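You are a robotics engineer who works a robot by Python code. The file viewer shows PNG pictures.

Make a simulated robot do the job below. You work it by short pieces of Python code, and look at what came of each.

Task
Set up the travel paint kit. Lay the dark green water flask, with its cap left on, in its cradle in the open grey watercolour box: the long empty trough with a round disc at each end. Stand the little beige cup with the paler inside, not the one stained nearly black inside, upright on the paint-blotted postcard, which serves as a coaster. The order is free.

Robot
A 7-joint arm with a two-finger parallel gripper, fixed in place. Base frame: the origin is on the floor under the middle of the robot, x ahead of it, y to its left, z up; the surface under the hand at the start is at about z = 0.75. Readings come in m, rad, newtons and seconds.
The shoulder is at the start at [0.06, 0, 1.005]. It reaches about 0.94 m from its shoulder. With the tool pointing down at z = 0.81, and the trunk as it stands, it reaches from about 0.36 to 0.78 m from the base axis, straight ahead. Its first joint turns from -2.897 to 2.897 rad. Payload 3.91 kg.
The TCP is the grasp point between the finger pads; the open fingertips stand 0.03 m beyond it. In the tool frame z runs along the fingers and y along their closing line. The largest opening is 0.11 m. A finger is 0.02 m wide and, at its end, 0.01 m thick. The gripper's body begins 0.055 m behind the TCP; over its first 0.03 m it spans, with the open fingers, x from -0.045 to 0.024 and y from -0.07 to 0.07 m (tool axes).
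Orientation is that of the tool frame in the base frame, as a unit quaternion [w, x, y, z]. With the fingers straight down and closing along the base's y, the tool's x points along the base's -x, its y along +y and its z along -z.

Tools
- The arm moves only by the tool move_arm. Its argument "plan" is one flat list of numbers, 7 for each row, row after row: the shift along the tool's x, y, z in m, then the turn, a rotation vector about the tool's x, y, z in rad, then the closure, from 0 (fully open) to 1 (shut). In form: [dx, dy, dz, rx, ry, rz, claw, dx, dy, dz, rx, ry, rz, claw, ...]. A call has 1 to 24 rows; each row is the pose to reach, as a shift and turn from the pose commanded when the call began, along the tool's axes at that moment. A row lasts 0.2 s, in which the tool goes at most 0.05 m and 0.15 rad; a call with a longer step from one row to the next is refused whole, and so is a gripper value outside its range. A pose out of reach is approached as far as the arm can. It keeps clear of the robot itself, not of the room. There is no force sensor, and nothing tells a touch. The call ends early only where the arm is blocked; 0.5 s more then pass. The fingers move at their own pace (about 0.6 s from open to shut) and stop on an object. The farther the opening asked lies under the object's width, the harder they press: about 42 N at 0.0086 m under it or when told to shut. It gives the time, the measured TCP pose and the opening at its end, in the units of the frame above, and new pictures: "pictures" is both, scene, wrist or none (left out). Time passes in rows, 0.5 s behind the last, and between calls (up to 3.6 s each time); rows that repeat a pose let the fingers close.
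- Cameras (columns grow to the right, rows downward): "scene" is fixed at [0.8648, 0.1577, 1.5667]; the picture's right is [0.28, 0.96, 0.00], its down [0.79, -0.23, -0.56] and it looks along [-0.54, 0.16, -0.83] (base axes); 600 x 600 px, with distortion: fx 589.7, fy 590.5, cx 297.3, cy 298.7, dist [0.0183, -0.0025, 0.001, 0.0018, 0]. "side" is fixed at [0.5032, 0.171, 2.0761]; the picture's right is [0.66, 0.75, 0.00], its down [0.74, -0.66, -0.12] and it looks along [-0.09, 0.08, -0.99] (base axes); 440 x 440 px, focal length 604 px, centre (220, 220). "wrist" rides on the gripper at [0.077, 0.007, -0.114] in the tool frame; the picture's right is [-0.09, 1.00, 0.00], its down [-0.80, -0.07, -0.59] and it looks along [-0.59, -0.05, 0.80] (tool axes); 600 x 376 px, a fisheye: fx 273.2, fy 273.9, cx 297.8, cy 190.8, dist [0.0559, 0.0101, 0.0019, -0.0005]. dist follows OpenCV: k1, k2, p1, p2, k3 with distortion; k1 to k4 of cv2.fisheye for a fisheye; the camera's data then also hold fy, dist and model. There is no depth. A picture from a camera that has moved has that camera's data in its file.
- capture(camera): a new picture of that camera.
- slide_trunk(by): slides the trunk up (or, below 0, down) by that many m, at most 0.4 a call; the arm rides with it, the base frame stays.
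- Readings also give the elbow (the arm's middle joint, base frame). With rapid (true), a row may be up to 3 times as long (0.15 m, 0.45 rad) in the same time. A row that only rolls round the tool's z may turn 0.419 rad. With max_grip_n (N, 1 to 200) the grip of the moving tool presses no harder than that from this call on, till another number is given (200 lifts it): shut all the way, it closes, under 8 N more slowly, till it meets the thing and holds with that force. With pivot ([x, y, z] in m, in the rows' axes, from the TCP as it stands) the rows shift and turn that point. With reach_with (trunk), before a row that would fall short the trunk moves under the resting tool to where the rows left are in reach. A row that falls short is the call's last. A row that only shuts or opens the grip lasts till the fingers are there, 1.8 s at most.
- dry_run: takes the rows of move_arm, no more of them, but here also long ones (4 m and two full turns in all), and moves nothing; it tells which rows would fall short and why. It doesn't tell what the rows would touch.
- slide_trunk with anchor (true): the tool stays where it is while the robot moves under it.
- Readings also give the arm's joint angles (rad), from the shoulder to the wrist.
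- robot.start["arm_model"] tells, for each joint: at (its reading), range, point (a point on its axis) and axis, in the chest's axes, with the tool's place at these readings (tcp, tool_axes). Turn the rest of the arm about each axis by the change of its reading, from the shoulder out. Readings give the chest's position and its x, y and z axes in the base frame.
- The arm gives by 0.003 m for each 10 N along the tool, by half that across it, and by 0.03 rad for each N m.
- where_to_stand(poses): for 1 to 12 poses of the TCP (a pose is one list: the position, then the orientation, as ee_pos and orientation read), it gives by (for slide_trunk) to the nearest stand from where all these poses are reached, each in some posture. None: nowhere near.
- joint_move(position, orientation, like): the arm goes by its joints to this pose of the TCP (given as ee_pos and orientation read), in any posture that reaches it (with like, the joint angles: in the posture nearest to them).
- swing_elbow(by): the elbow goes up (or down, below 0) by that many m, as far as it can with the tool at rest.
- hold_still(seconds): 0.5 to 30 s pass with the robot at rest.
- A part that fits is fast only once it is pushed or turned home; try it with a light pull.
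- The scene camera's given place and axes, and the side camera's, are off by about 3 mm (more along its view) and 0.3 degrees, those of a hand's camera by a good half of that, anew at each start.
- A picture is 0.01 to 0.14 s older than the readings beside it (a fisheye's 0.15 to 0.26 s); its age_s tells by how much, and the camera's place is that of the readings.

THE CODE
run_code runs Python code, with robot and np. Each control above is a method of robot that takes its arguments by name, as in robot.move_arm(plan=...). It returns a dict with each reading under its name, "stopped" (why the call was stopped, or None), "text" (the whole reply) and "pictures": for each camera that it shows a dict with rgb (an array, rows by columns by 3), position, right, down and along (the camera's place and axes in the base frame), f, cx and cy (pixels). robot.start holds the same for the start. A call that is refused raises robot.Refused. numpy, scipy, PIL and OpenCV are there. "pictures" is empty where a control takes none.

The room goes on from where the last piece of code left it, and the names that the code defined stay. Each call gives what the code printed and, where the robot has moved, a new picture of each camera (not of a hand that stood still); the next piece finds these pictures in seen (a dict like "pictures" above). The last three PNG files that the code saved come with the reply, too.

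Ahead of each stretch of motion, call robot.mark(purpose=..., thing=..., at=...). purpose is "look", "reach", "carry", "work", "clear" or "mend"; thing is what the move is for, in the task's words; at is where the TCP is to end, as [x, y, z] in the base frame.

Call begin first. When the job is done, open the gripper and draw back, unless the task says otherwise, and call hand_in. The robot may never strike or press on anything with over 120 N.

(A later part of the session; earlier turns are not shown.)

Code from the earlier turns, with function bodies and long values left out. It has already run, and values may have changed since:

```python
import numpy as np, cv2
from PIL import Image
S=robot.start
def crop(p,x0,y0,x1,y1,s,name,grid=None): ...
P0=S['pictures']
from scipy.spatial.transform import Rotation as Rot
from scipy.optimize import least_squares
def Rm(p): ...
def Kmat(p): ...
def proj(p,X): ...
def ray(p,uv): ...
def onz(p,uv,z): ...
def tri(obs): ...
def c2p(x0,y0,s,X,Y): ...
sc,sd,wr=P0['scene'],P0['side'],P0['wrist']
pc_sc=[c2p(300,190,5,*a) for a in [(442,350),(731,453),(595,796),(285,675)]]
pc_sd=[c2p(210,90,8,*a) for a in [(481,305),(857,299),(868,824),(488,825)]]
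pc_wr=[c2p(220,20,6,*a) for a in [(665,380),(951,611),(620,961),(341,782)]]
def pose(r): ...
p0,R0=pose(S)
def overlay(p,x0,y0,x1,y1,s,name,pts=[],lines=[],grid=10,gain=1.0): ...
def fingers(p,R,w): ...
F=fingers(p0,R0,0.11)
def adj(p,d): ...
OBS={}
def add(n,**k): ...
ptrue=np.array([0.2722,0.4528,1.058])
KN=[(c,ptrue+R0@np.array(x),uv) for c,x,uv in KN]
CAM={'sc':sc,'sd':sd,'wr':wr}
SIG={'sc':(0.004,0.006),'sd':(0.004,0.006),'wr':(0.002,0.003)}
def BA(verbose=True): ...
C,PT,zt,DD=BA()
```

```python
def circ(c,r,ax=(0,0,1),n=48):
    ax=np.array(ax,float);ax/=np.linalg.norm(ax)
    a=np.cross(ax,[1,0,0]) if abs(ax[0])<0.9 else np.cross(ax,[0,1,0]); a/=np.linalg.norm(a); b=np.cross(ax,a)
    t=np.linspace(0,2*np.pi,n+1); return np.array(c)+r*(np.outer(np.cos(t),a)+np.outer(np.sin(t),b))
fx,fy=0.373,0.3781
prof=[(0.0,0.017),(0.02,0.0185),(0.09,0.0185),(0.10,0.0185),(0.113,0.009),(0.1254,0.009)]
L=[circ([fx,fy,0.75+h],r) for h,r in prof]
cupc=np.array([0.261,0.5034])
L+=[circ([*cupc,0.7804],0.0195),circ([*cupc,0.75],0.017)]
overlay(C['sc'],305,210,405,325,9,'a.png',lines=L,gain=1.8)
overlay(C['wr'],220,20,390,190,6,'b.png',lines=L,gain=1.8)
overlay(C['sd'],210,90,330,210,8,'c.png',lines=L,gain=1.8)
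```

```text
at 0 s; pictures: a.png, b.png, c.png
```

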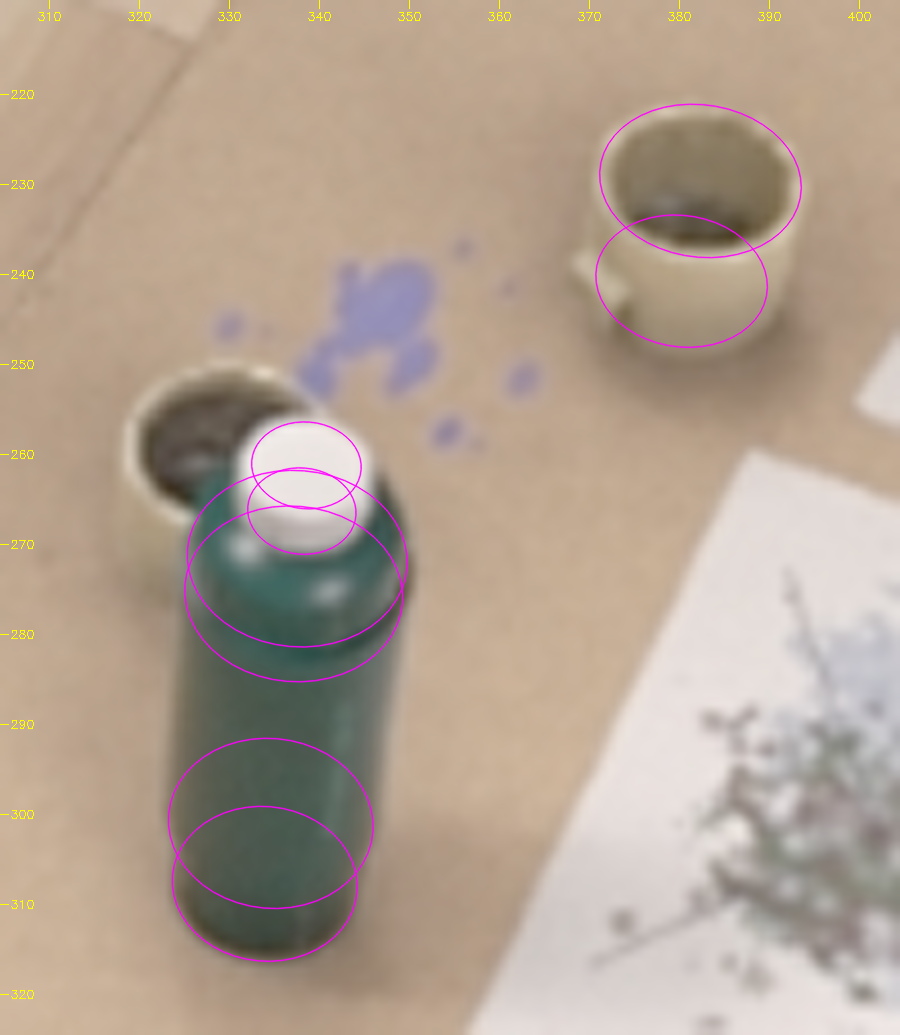

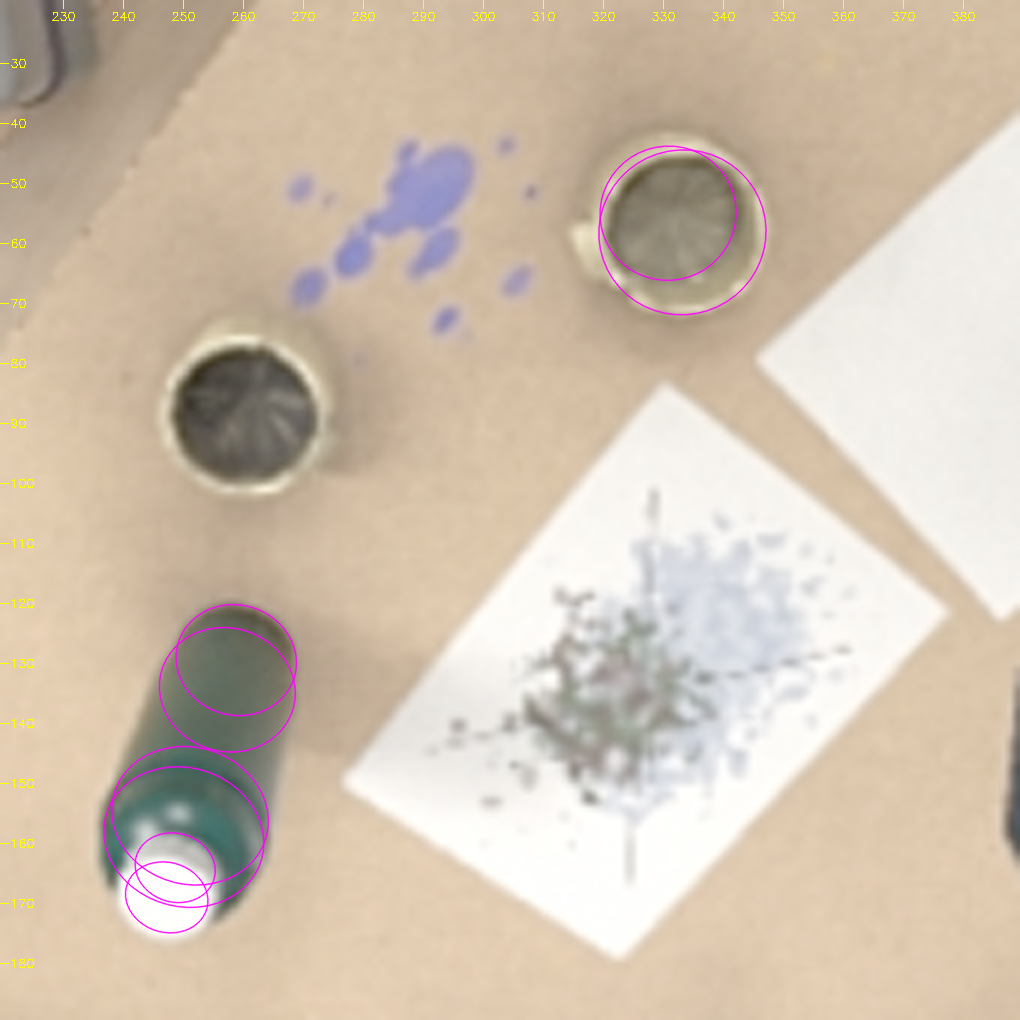

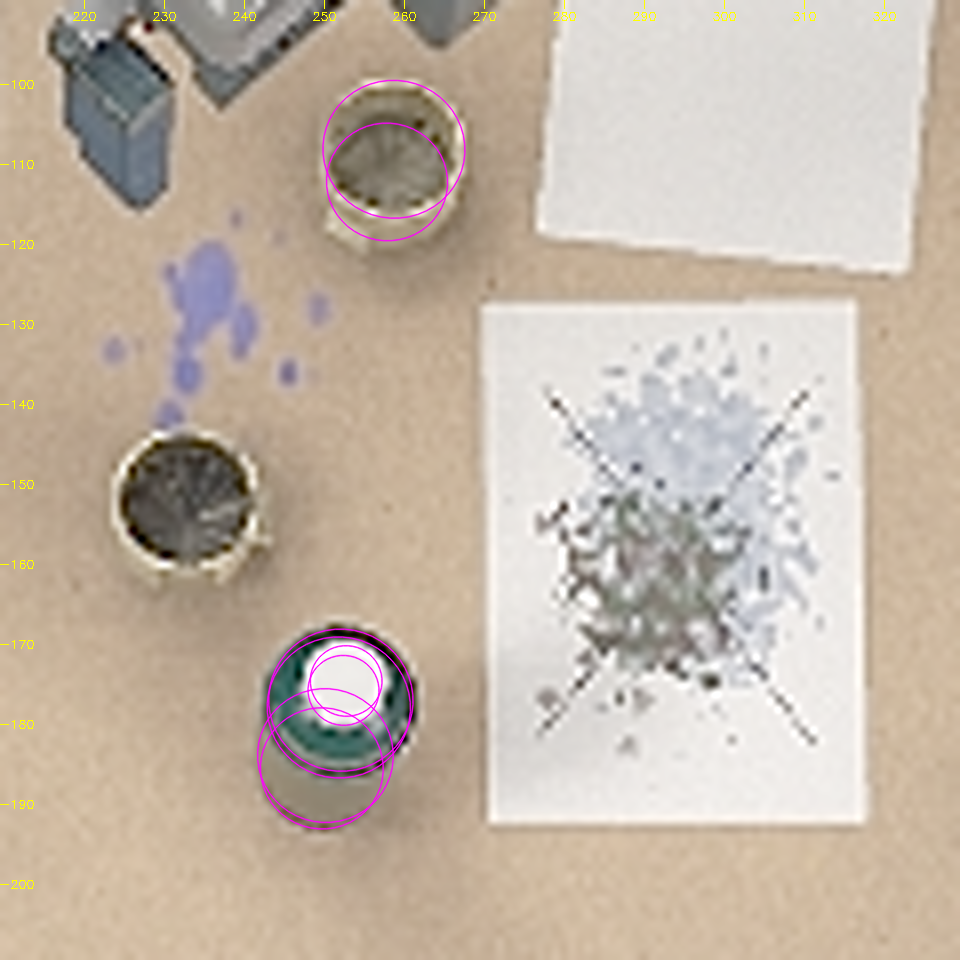

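```python
u=PT['lidHf']-PT['lidHn']; u[2]=0; u/=np.linalg.norm(u)   # along trough, toward +y
n=np.array([u[1],-u[0],0])
B0=(PT['tab1']+PT['tab2'])/2; B0[2]=0
print(u,n,B0,np.degrees(np.arctan2(u[1],u[0])))
def bx(X): X=np.array(X); return np.array([(X-B0)@n,(X-B0)@u,X[2]])
def xb(a,b,z): return B0+a*n+b*u+np.array([0,0,z])
for k in PT:
    if k[0] in 'lwtorbg' and not k.startswith('t_'): print(k,bx(PT[k]))
def rect(p,z,a0=-0.05,a1=0.05,b0=-0.09,b1=0.09,res=0.0002):
    A,Bv=np.meshgrid(np.arange(a0,a1,res),np.arange(b1,b0,-res))
    X=B0+A[...,None]*n+Bv[...,None]*u+np.array([0,0,z])
    uv=proj(p,X.reshape(-1,3)).reshape(*A.shape,2).astype(np.float32)
    im=cv2.remap(np.ascontiguousarray(p['rgb']),uv[...,0],uv[...,1],cv2.INTER_CUBIC)
    for a in np.arange(np.ceil(a0*100),a1*100):
        X=int((a/100-a0)/res); cv2.line(im,(X,0),(X,10),(255,0,0),1); cv2.putText(im,str(int(a*10)),(X-10,22),cv2.FONT_HERSHEY_SIMPLEX,0.4,(255,0,0),1)
    for b in np.arange(np.ceil(b0*100),b1*100):
        Y=int((b1-b/100)/res); cv2.line(im,(0,Y),(10,Y),(255,0,0),1); cv2.putText(im,str(int(b*10)),(12,Y+4),cv2.FONT_HERSHEY_SIMPLEX,0.4,(255,0,0),1)
    return im
for z,nm in [(0.765,'a.png'),(0.78,'b.png'),(0.795,'c.png')]:
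    Image.fromarray(np.hstack([rect(C['sc'],z),rect(C['sd'],z)])).save(nm)
print(bx(C['sc']['position']),bx(C['sd']['position']))
```

```text
[-0.4975  0.8674  0.    ] [0.8674 0.4975 0.    ] [0.6269 0.2727 0.    ] 119.83682724062092
lidHf [-0.0284  0.0736  0.7867]
lidHn [-0.0284 -0.0715  0.7866]
wallf [0.0218 0.0688 0.7681]
walln [ 0.0218 -0.0659  0.7769]
tab1 [-0.0201  0.0007  0.7942]
tab2 [ 0.0201 -0.0007  0.7979]
liddot [-0.05    0.0099  0.7653]
orange [0.0504 0.0546 0.7731]
red [0.0739 0.0112 0.7738]
brush [ 0.0289 -0.0436  0.7712]
blk [0.0491 0.0111 0.7739]
grn [ 0.0486 -0.0547  0.772 ]
lidOf [-0.0945  0.0737  0.7856]
lidOn [-0.0959 -0.0713  0.7823]
trayf [0.1519 0.0677 0.7698]
trayn [ 0.1511 -0.0662  0.7742]
[ 0.1541 -0.2136  1.5674] [-0.1556 -0.0248  2.0695]
at 0 s; pictures: a.png, b.png, c.png
```

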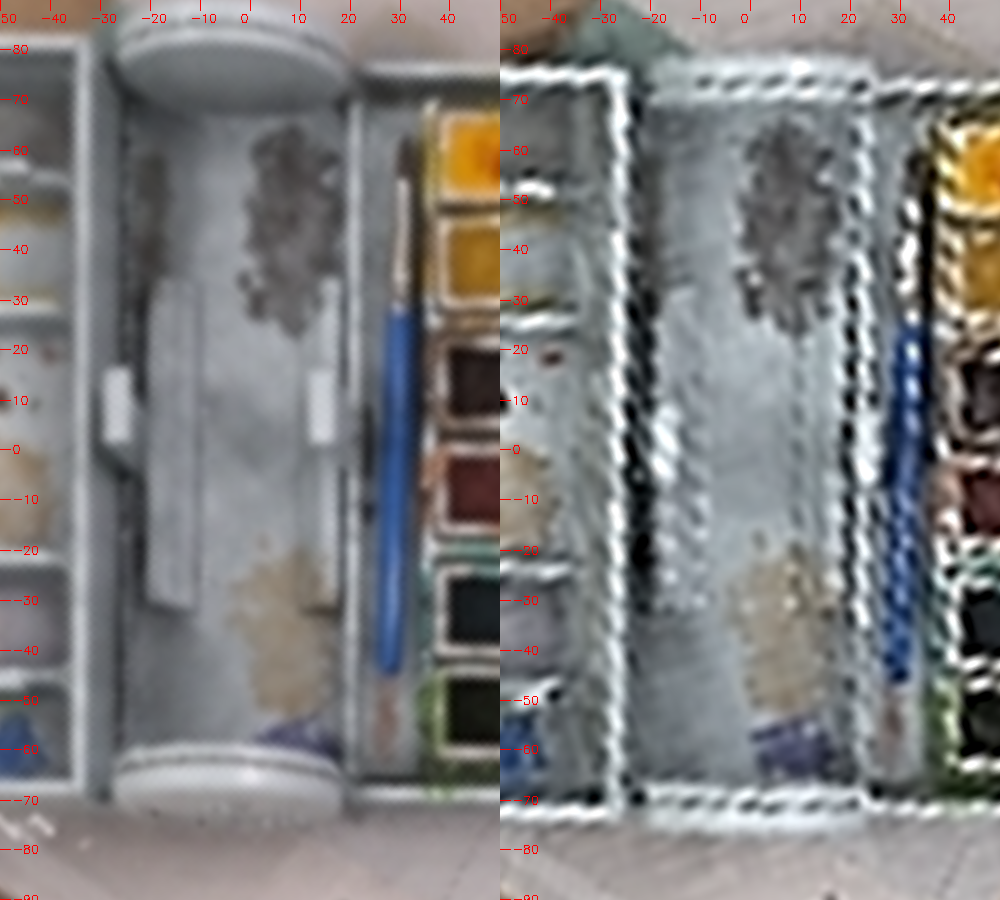

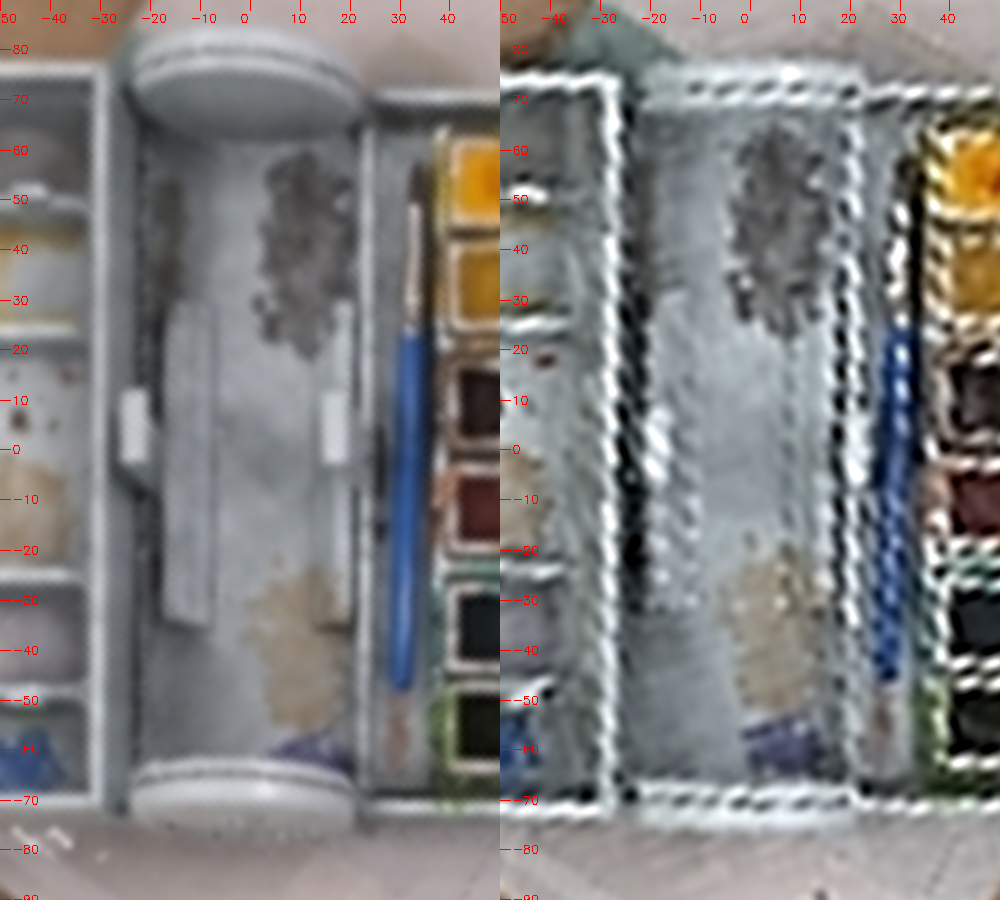

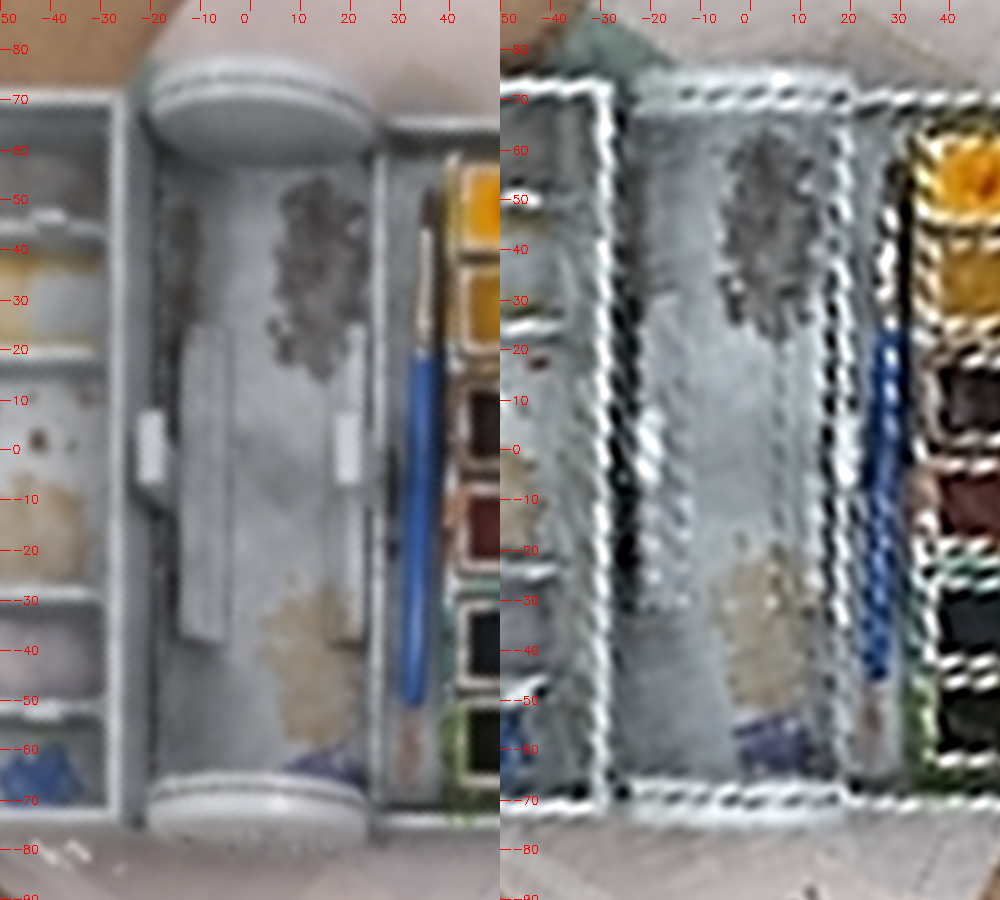

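```python
for uv in [(387,131),(600,205),(230,358),(20,600)]: print('table edge',onz(C['sc'],uv,0.75))
def Rdown(psi):
    psi=np.radians(psi); y=np.array([np.cos(psi),np.sin(psi),0]); z=np.array([0,0,-1.]); return np.array([np.cross(y,z),y,z]).T
def Rp(psi,pitch,roll=0):  # pitch: 0 down, 90 = level with the camera on top
    return Rdown(psi)@Rot.from_euler('y',pitch,degrees=True).as_matrix()@Rot.from_euler('x',roll,degrees=True).as_matrix()
def quat(R):
    q=Rot.from_matrix(R).as_quat(); return [q[3],q[0],q[1],q[2]]
print(Rp(0,90))
cmd_p=ptrue.copy(); cmd_R=Rdown(90)
def rows(path,p=None,R=None,check=True):
    p=cmd_p if p is None else p; R=cmd_R if R is None else R
    out=[];lp,lR=p,R;mx=[0,0]
    for P,Q,c in path:
        out+=list(R.T@(P-p))+list(Rot.from_matrix(R.T@Q).as_rotvec())+[c]
        mx=[max(mx[0],np.linalg.norm(P-lp)),max(mx[1],Rot.from_matrix(lR.T@Q).magnitude())]; lp,lR=P,Q
    if check: print('rows',len(path),'max step',np.round(mx,4))
    return [float(x) for x in out]
def clo(w): return float(np.clip(1-w/0.11,0,1))
key=[(np.array([0.261,0.5034,0.788]),Rdown(35),0.4),(np.array([0.3945,0.4908,0.82]),Rdown(20),0.4),(np.array([0.3945,0.4908,0.93]),Rdown(20),0.4)]
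for psi in (-30,-15,0,15):
    Rg=Rp(psi,90); d=Rg[:,2]; g=np.array([fx,fy,0.8325])-0.026*d
    k2=key+[(g-0.06*d+[0,0,0.10],Rp(psi,60),0.4),(g-0.06*d,Rg,0.4),(g,Rg,0.4),(g+[0,0,0.06],Rg,0.4),(xb(0,0.02,0.90),Rdown(29.8),0.4),(xb(0,0.02,0.816),Rdown(29.8),0.4)]
    r=robot.dry_run(plan=rows(k2,check=False)); print(psi,r['text'])
```

```text
table edge [-0.0086  0.6226  0.75  ]
table edge [0.2975 0.9261 0.75  ]
table edge [0.4159 0.192  0.75  ]
table edge [ 0.6703 -0.1326  0.75  ]
[[ 0.  1.  0.]
 [ 0.  0.  1.]
 [ 1.  0. -0.]]
-30 would fall short: row 4, 5, 6, 7, 8 (row 4: joint 4 at its end (1 is at the shoulder); short by 0.029 m and 0.192 rad; another posture of the arm reaches the last pose; with reach_with the robot looks for a place from which the rows are in reach)
-15 would fall short: row 4, 5 (row 4: joint 4 at its end (1 is at the shoulder); short by 0.006 m and 0.035 rad; another posture of the arm reaches the last pose; with reach_with the robot looks for a place from which the rows are in reach)
0 every row is in reach
15 every row is in reach
at 0 s; pictures: scene, wrist, side
```

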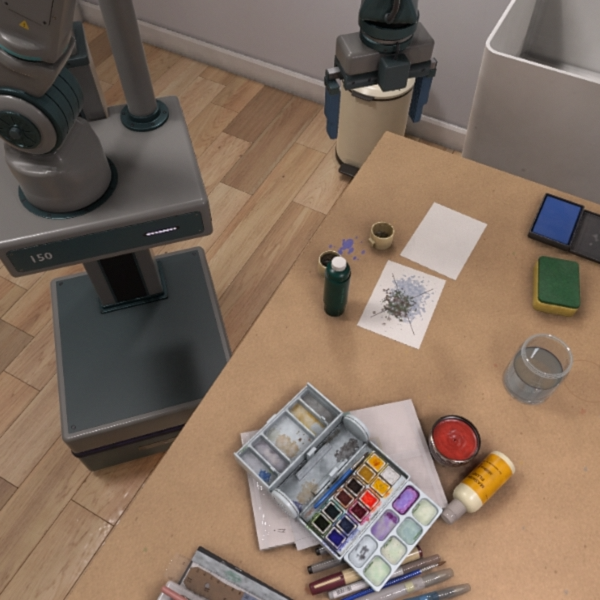

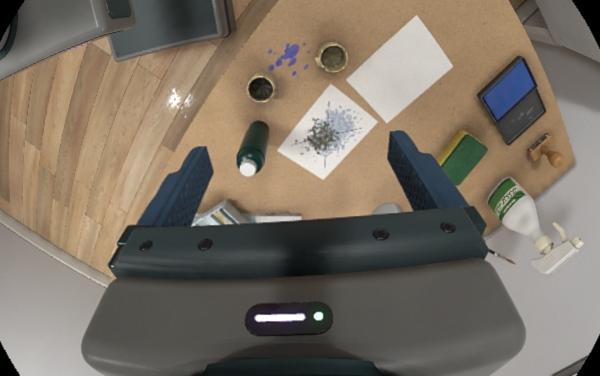

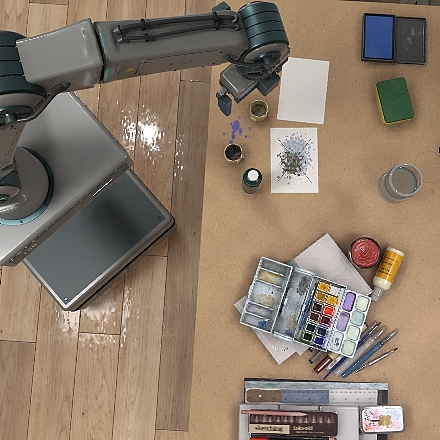

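```python
def sm(t): t=np.clip(t,0,1); return t*t*(3-2*t)
def seg(t,a,b): return sm((t-a)/(b-a))
LOG=[]
def go(path,**k):
    global cmd_p,cmd_R
    r=robot.move_arm(plan=rows(path),**k)
    cmd_p,cmd_R=path[-1][0].copy(),path[-1][1].copy()
    p,R=pose(r); LOG.append((cmd_p.copy(),cmd_R.copy(),r))
    print(r['text']); print('err pos',p-cmd_p,'rot',Rot.from_matrix(R@cmd_R.T).as_rotvec())
    return r
gc=np.array([0.261,0.5034,0.788])
N=12; path=[]
for i in range(1,N+1):
    t=i/N
    P=cmd_p+(gc-cmd_p)*np.array([seg(t,0,.7),seg(t,0,.7),seg(t,0,1)])
    path.append((P,Rdown(90-55*seg(t,-0.05,.88)),clo(0.11-0.045*seg(t,0,.6))))
robot.mark(purpose='reach',thing='little beige cup with the paler inside',at=gc.tolist())
r=go(path,pictures='both')
```

```text
rows 12 max step [0.0345 0.1277]
clock: 2.9
ee_pos: [0.2624, 0.5023, 0.787]
orientation: [-0.002, 0.462, 0.887, 0.001]
width: 0.065
joint angles: [-1.279, 0.794, -0.129, 1.693, 0.157, 0.661, 2.025]
elbow: [0.1517, 0.2825, 1.2431]
joints allow a turn about the tool's z of: [1.571, -5.934]
trunk travel left (down, up): [-0.45, 0.16]
chest position: [0.001, 0.0005, 1.0053]
chest axes: [[1.0, 0.0, -0.0001], [0.0, 1.0, -0.0003], [0.0001, 0.0003, 1.0]]
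err pos [ 0.0014 -0.0011 -0.001 ] rot [ 0.0036  0.0026 -0.0005]
at 3 s; pictures: scene, wrist, side
```

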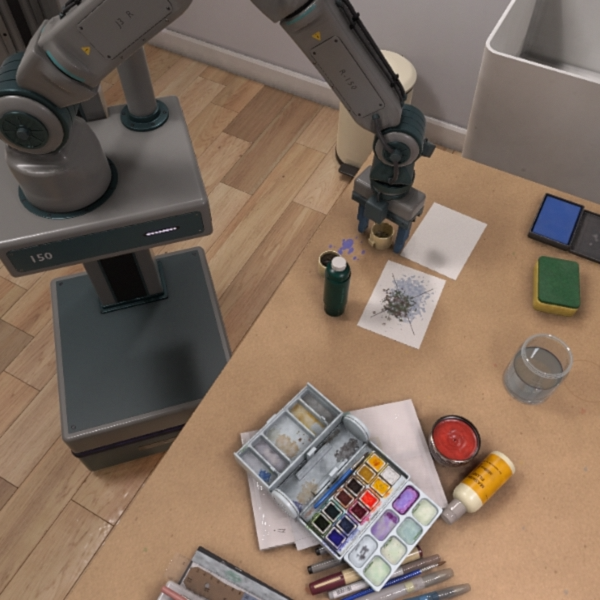

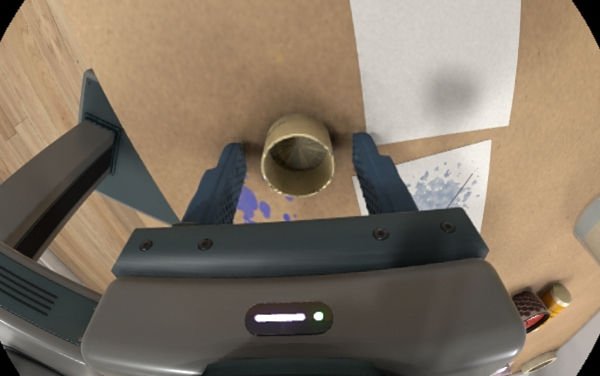

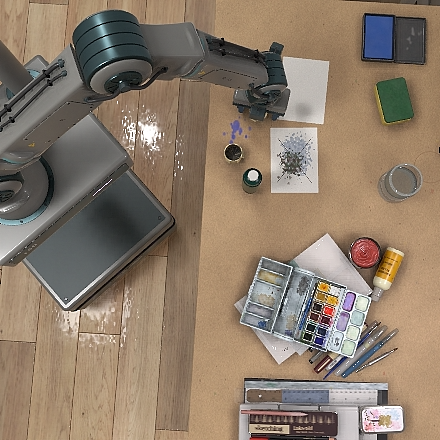

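```python
P1=dict(seen); r1=r
w1=P1['wrist']
def cam_tool(w,r):
    p,R=pose(r); return R.T@(w['position']-p), Rm(w)@R
print(cam_tool(wr,S)); print(cam_tool(w1,r1)); print(cam_tool(r1['pictures']['wrist'],r1))
def wfix(w):
    # same mount correction as found at the start, carried with the camera
    M0=Rm(wr); M=Rm(w); d=DD['wr']
    return adj(w,np.r_[M.T@(M0@d[:3]),M.T@(M0@d[3:])])
L=[circ([*cupc,0.7804],0.0195),circ([*cupc,0.75],0.018)]+fingers(cmd_p,cmd_R,0.065)
pts=[PT[k] for k in PT if k.startswith('t_') or k.startswith('pc')]
overlay(wfix(w1),190,90,530,240,3,'a.png',lines=L,pts=pts,grid=20,gain=1.4)
overlay(adj(P1['scene'],DD['sc']),330,170,440,270,9,'b.png',lines=L,gain=1.5)
```

```text
(array([ 0.078 ,  0.0053, -0.1133]), array([[-0.0902,  0.9959,  0.002 ],
       [-0.8001, -0.0713, -0.5956],
       [-0.593 , -0.0553,  0.8033]]))
(array([ 0.0777,  0.0057, -0.1141]), array([[-0.0867,  0.9962, -0.0004],
       [-0.8014, -0.0699, -0.594 ],
       [-0.5918, -0.0511,  0.8045]]))
(array([ 0.0777,  0.0057, -0.1141]), array([[-0.0867,  0.9962, -0.0004],
       [-0.8014, -0.0699, -0.594 ],
       [-0.5918, -0.0511,  0.8045]]))
at 3 s; pictures: a.png, b.png
```

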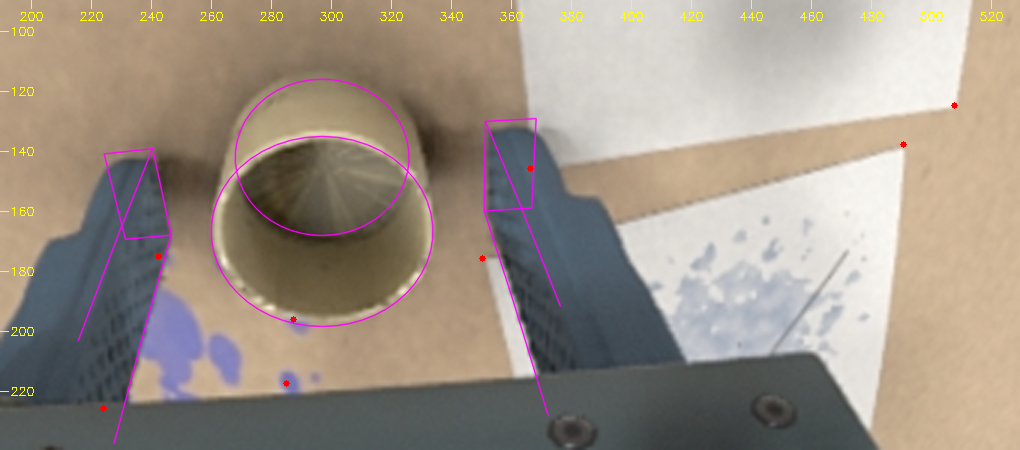

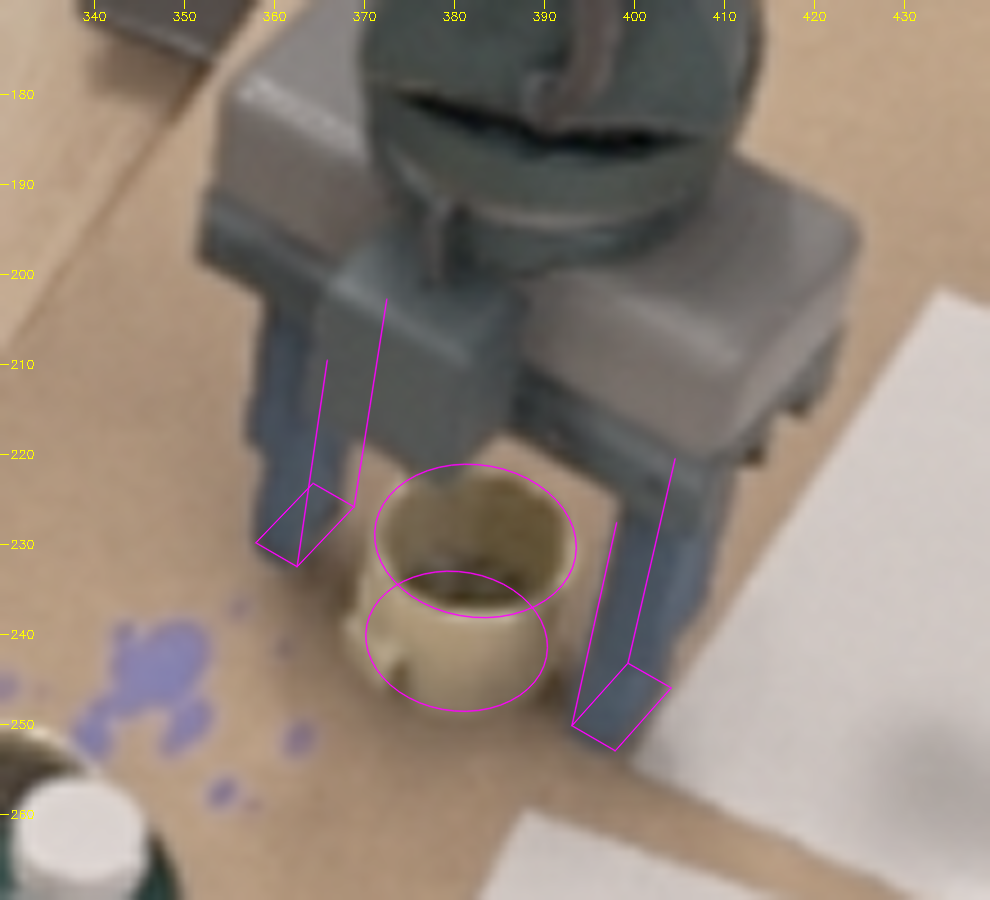

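```python
r=go([(cmd_p,cmd_R,1.0)],max_grip_n=10)
if 0.034<r['width']<0.043:
    pcc=np.mean([PT['pc%d'%i] for i in range(4)],0)
    tgt=np.array([pcc[0],pcc[1],0.7885]); a=cmd_p.copy()
    N=11; path=[]
    for i in range(1,N+1):
        t=i/N
        P=a+(tgt-a)*seg(t,0.08,0.82)
        P[2]+=0.03*(seg(t,0,0.36)-seg(t,0.52,1.0))
        path.append((P,Rdown(35-15*seg(t,0.08,0.82)),1.0))
    robot.mark(purpose='carry',thing='little beige cup with the paler inside',at=tgt.tolist())
    r=go(path,pictures='both')
```

```text
rows 1 max step [0 0]
clock: 5.0
ee_pos: [0.2619, 0.503, 0.7864]
orientation: [-0.002, 0.462, 0.887, 0.0]
width: 0.0392
joint angles: [-1.281, 0.796, -0.131, 1.689, 0.157, 0.667, 2.025]
elbow: [0.1489, 0.282, 1.2455]
joints allow a turn about the tool's z of: [1.571, -5.934]
trunk travel left (down, up): [-0.45, 0.16]
chest position: [0.001, 0.0006, 1.0053]
chest axes: [[1.0, 0.0, 0.0], [0.0, 1.0, -0.0004], [0.0, 0.0004, 1.0]]
err pos [ 0.0009 -0.0004 -0.0016] rot [ 0.0018  0.0035 -0.0005]
rows 11 max step [0.0243 0.0474]
clock: 7.5
ee_pos: [0.3946, 0.4908, 0.787]
orientation: [-0.001, 0.573, 0.82, -0.004]
width: 0.0392
joint angles: [-1.1, 0.906, -0.197, 1.459, 0.218, 0.803, 2.042]
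elbow: [0.2136, 0.283, 1.2112]
joints allow a turn about the tool's z of: [1.396, -5.934]
trunk travel left (down, up): [-0.45, 0.16]
chest position: [0.0011, 0.0005, 1.0053]
chest axes: [[1.0, 0.0, -0.0001], [0.0, 1.0, -0.0003], [0.0001, 0.0003, 1.0]]
err pos [ 0.0001 -0.     -0.0015] rot [-0.0054  0.0062  0.0019]
at 8 s; pictures: scene, wrist, side
```

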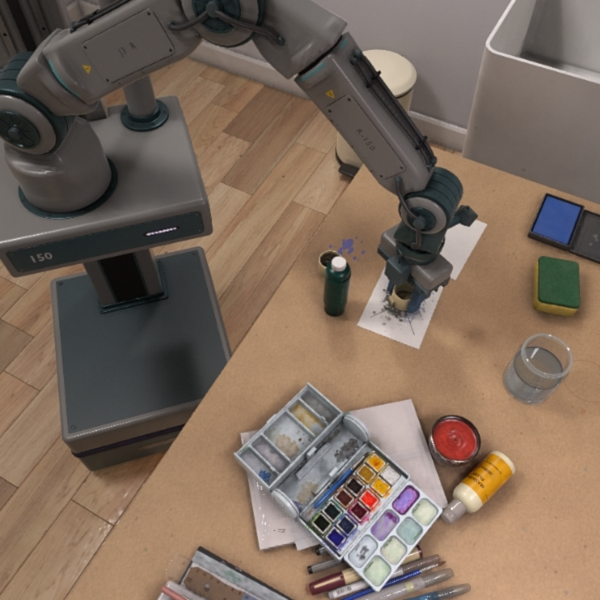

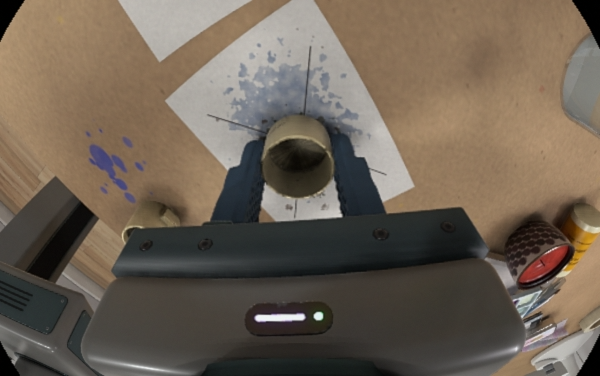

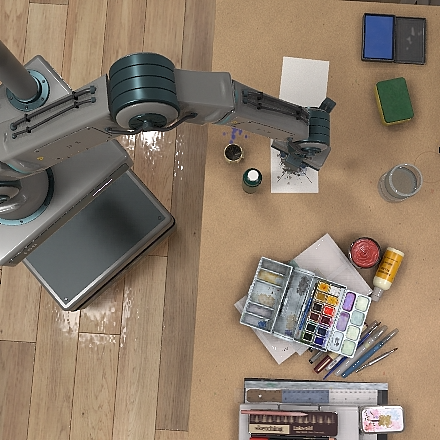

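```python
AM=S['arm_model']; q_at=np.array(AM['at']); PTS=np.array(AM['point']); AX=np.array(AM['axis']); AX/=np.linalg.norm(AX,axis=1)[:,None]
CH=np.array(S['chest position'])
def fk(q,full=False):
    R=np.eye(3); t=np.zeros(3); pts=[];axs=[]
    for i in range(7):
        pts.append(R@PTS[i]+t+CH); axs.append(R@AX[i])
        Ri=Rot.from_rotvec(AX[i]*(q[i]-q_at[i])).as_matrix()
        t=t+R@(PTS[i]-Ri@PTS[i]); R=R@Ri
    p=R@np.array(AM['tcp'])+t+CH; Q=R@np.array(AM['tool_axes']).T
    return (p,Q,np.array(pts),np.array(axs)) if full else (p,Q)
print(fk(np.array(r['joint angles']))[0],r['ee_pos'])
def ik(q,P,Q):
    q=q.copy()
    for it in range(60):
        p,R,pts,axs=fk(q,True)
        e=np.r_[P-p,Rot.from_matrix(Q@R.T).as_rotvec()]
        if np.linalg.norm(e)<1e-5: break
        J=np.vstack([np.cross(axs,p-pts).T,axs.T])
        q+=0.6*J.T@np.linalg.solve(J@J.T+1e-4*np.eye(6),e)
    return q
from scipy.interpolate import CubicSpline, PchipInterpolator
PSI=10
Rg=Rp(PSI,90); d=Rg[:,2]
HG=0.0845; OV=0.005
gf=np.array([fx,fy,0.75+HG+0.001])-(0.03-OV)*d
a=cmd_p.copy()
def flask_path():
    T=[0,0.17,0.33,0.52,0.72,0.88,1.0]
    K=[a,a+[0,-0.003,0.055],np.array([0.388,0.452,0.915]),np.array([0.380,0.375,0.935]),gf-0.035*d+[0,0,0.06],gf-0.02*d+[0,0,0.010],gf]
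    cs=CubicSpline(T,np.array(K),bc_type='clamped')
    N=22; out=[]
    for i in range(1,N+1):
        t=i/N
        s=np.interp(t,[0.13,0.23,0.83,0.93],[0,0.055,0.945,1])
        out.append((cs(t),Rp(20+(PSI-20)*s,90*s),clo(0.07)))
    return out
path=flask_path(); rows(path)
q=np.array(r['joint angles'])
def clear_flask(P,Q,w):
    # least distance between the hand's boxes and the flask
    hs=np.linspace(0,0.125,26); rr=np.where(hs<0.108,0.0195,0.011)
    X=(np.c_[np.full(26,fx),np.full(26,fy),0.75+hs]-P)@Q
    out=[]
    for lo,hi in [([-.045,-.07,-.13],[.03,.07,-.055]),([-.01,w/2,-.055],[.01,w/2+.015,.03]),([-.01,-w/2-.015,-.055],[.01,-w/2,.03])]:
        dd=np.linalg.norm(np.maximum(0,np.maximum(np.array(lo)-X,X-np.array(hi))),axis=1)-rr; out.append(dd.min())
    return np.round(out,3)
for P,Q,c in path:
    q=ik(q,P,Q); f=fk(q,True); print(P,np.round(q,2),clear_flask(P,Q,0.07),np.round(f[2][5],3))
print(robot.dry_run(plan=rows(path))['text'])
```

```text
[0.3943 0.4916 0.7878] [0.3946, 0.4908, 0.787]
rows 22 max step [0.0238 0.1066]
[0.3946 0.4912 0.7937] [-1.1   0.89 -0.2   1.47  0.22  0.8   2.05] [0.034 0.11  0.07 ] [0.395 0.491 0.999]
[0.3948 0.4914 0.8076] [-1.11  0.87 -0.2   1.46  0.21  0.83  2.05] [0.035 0.11  0.07 ] [0.395 0.491 1.013]
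[0.3948 0.4903 0.8271] [-1.1   0.84 -0.21  1.47  0.21  0.86  2.05] [0.04  0.109 0.069] [0.395 0.489 1.032]
[0.3942 0.4866 0.8494] [-1.08  0.78 -0.19  1.5   0.23  0.86  2.03] [0.044 0.105 0.065] [0.397 0.478 1.054]
[0.3929 0.4795 0.8721] [-1.06  0.72 -0.18  1.54  0.25  0.86  2.  ] [0.051 0.099 0.061] [0.399 0.463 1.076]
[0.391  0.4692 0.8932] [-0.99  0.64 -0.13  1.62  0.32  0.81  1.92] [0.058 0.092 0.057] [0.403 0.433 1.095]
[0.3886 0.4559 0.9111] [-0.9   0.57 -0.06  1.7   0.42  0.76  1.82] [0.065 0.084 0.053] [0.407 0.4   1.107]
[0.3861 0.4399 0.9242] [-0.8   0.51  0.01  1.79  0.54  0.71  1.69] [0.072 0.076 0.049] [0.41  0.364 1.113]
[0.3837 0.4218 0.9323] [-0.68  0.46  0.09  1.88  0.68  0.68  1.52] [0.077 0.067 0.042] [0.412 0.327 1.112]
[0.3816 0.4026 0.936 ] [-0.55  0.43  0.17  1.97  0.85  0.66  1.32] [0.082 0.055 0.036] [0.414 0.29  1.104]
[0.3803 0.3833 0.936 ] [-0.42  0.42  0.24  2.05  1.02  0.68  1.11] [0.088 0.045 0.033] [0.416 0.254 1.091]
[0.38   0.3648 0.9329] [-0.31  0.43  0.29  2.12  1.18  0.72  0.9 ] [0.094 0.038 0.033] [0.418 0.22  1.073]
[0.3806 0.348  0.9269] [-0.21  0.46  0.32  2.17  1.31  0.79  0.71] [0.1   0.034 0.034] [0.421 0.189 1.05 ]
[0.3817 0.3341 0.9182] [-0.14  0.51  0.33  2.21  1.41  0.86  0.54] [0.105 0.034 0.037] [0.423 0.163 1.023]
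[0.3828 0.3239 0.9069] [-0.08  0.58  0.34  2.23  1.48  0.94  0.4 ] [0.107 0.035 0.038] [0.424 0.142 0.993]
[0.3835 0.3185 0.8931] [-0.04  0.68  0.35  2.24  1.53  1.02  0.28] [0.105 0.032 0.035] [0.424 0.129 0.959]
[0.3834 0.3184 0.8776] [-0.01  0.78  0.36  2.23  1.56  1.09  0.17] [0.1   0.028 0.03 ] [0.423 0.122 0.922]
[0.3827 0.3227 0.8622] [0.01 0.89 0.38 2.2  1.59 1.16 0.07] [0.092 0.024 0.025] [0.421 0.123 0.885]
[0.3814 0.3304 0.8492] [0.01 0.97 0.39 2.18 1.6  1.2  0.02] [0.084 0.02  0.02 ] [0.418 0.129 0.861]
[0.3797 0.3403 0.8406] [-0.    1.02  0.4   2.15  1.62  1.21 -0.01] [0.074 0.016 0.017] [0.416 0.139 0.844]
[0.3781 0.3495 0.8365] [-0.02  1.05  0.41  2.14  1.63  1.22 -0.03] [0.065 0.016 0.015] [0.414 0.148 0.837]
[0.3773 0.3535 0.8355] [-0.02  1.05  0.42  2.14  1.64  1.21 -0.03] [0.061 0.015 0.016] [0.413 0.152 0.836]
rows 22 max step [0.0238 0.1066]
every row is in reach
at 8 s; pictures: scene, wrist, side
```

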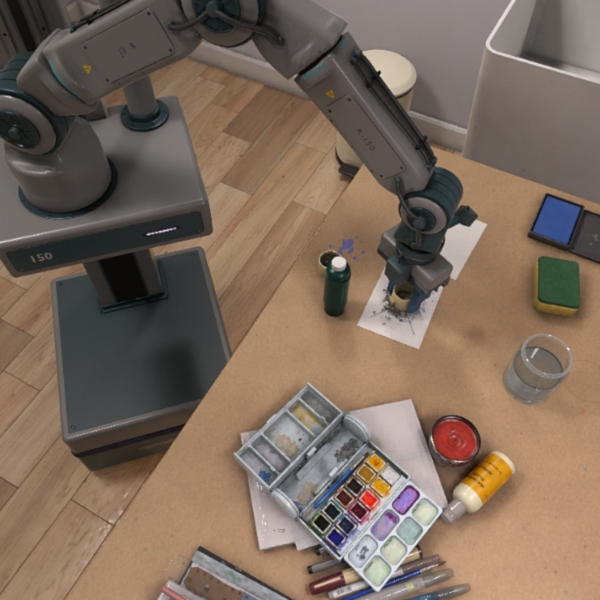

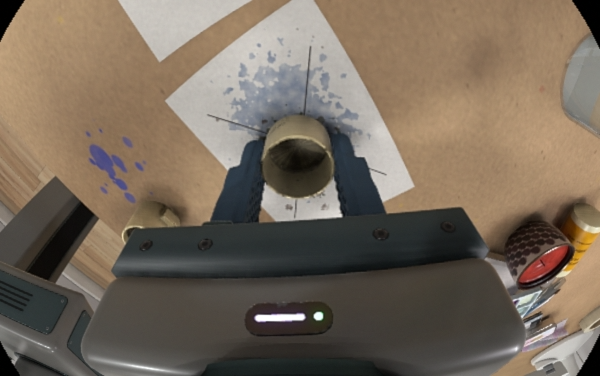

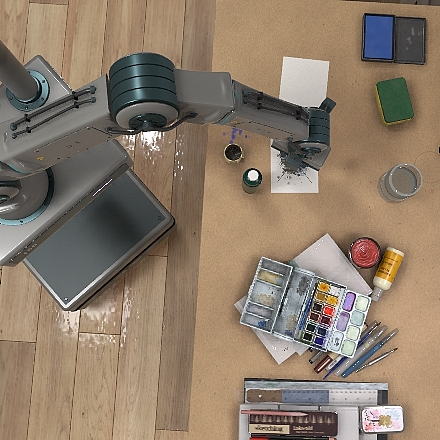

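```python
robot.mark(purpose='clear',thing='little beige cup with the paler inside',at=cmd_p.tolist())
r=go([(cmd_p,cmd_R,clo(0.07))])
if r['width']>0.06:
    robot.mark(purpose='reach',thing='dark green water flask',at=gf.tolist())
    r=go(path,pictures='both')
```

```text
rows 1 max step [0 0]
clock: 8.2
ee_pos: [0.3935, 0.4913, 0.7876]
orientation: [0.0, 0.573, 0.82, -0.003]
width: 0.0701
joint angles: [-1.1, 0.904, -0.197, 1.461, 0.218, 0.803, 2.042]
elbow: [0.216, 0.2823, 1.2086]
joints allow a turn about the tool's z of: [1.396, -5.934]
trunk travel left (down, up): [-0.45, 0.16]
chest position: [0.001, 0.0005, 1.0053]
chest axes: [[1.0, 0.0, 0.0], [0.0, 1.0, -0.0003], [0.0, 0.0003, 1.0]]
err pos [-0.001   0.0005 -0.0009] rot [-0.0049  0.0034  0.0019]
rows 22 max step [0.0238 0.1066]
clock: 13.0
ee_pos: [0.3776, 0.3532, 0.8358]
orientation: [0.542, -0.456, -0.54, -0.454]
width: 0.0701
joint angles: [-0.017, 1.052, 0.421, 2.138, 1.644, 1.21, -0.03]
elbow: [0.4088, 0.0214, 1.1636]
joints allow a turn about the tool's z of: [2.967, -2.967]
trunk travel left (down, up): [-0.45, 0.16]
chest position: [0.0011, 0.0004, 1.0053]
chest axes: [[1.0, 0.0, -0.0001], [0.0, 1.0, -0.0001], [0.0001, 0.0001, 1.0]]
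err pos [ 0.0003 -0.0003  0.0003] rot [-0.0003  0.004  -0.0023]
at 13 s; pictures: scene, wrist, side
```

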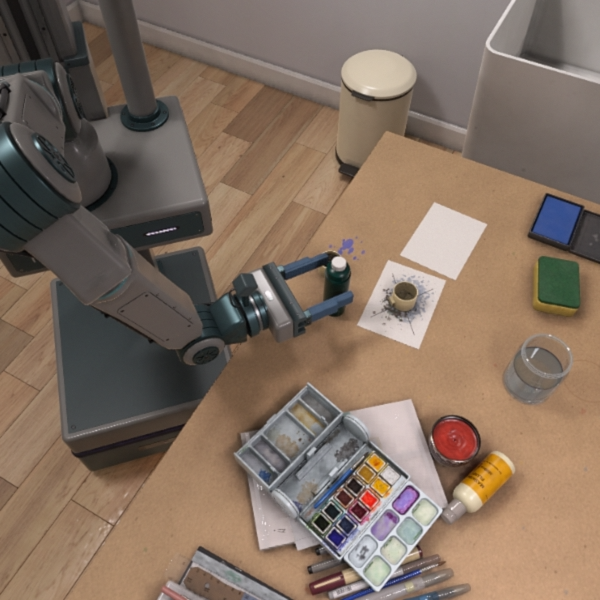

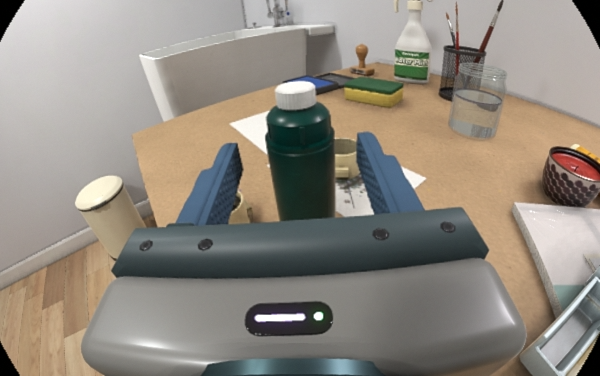

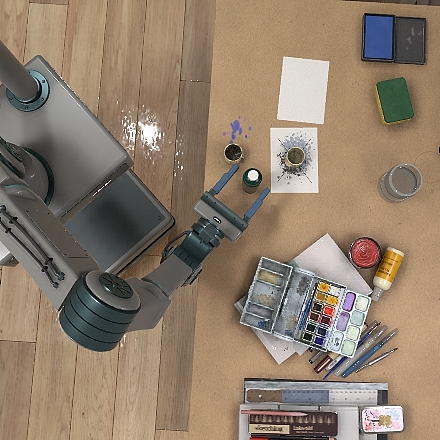

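```python
P2=dict(seen); r2=r
prof=[(0.0,0.017),(0.02,0.019),(0.097,0.019),(0.104,0.018),(0.115,0.0105),(0.1254,0.0105)]
L=[circ([fx,fy,0.75+h],rr) for h,rr in prof]+fingers(cmd_p,cmd_R,0.07)
overlay(wfix(P2['wrist']),200,60,420,240,5,'a.png',lines=L,grid=20,gain=1.8)
overlay(adj(P2['scene'],DD['sc']),270,235,380,335,9,'b.png',lines=L,gain=1.6)
overlay(adj(P2['side'],DD['sd']),200,145,290,235,11,'c.png',lines=L,gain=1.6)
```

```text
at 13 s; pictures: a.png, b.png, c.png
```

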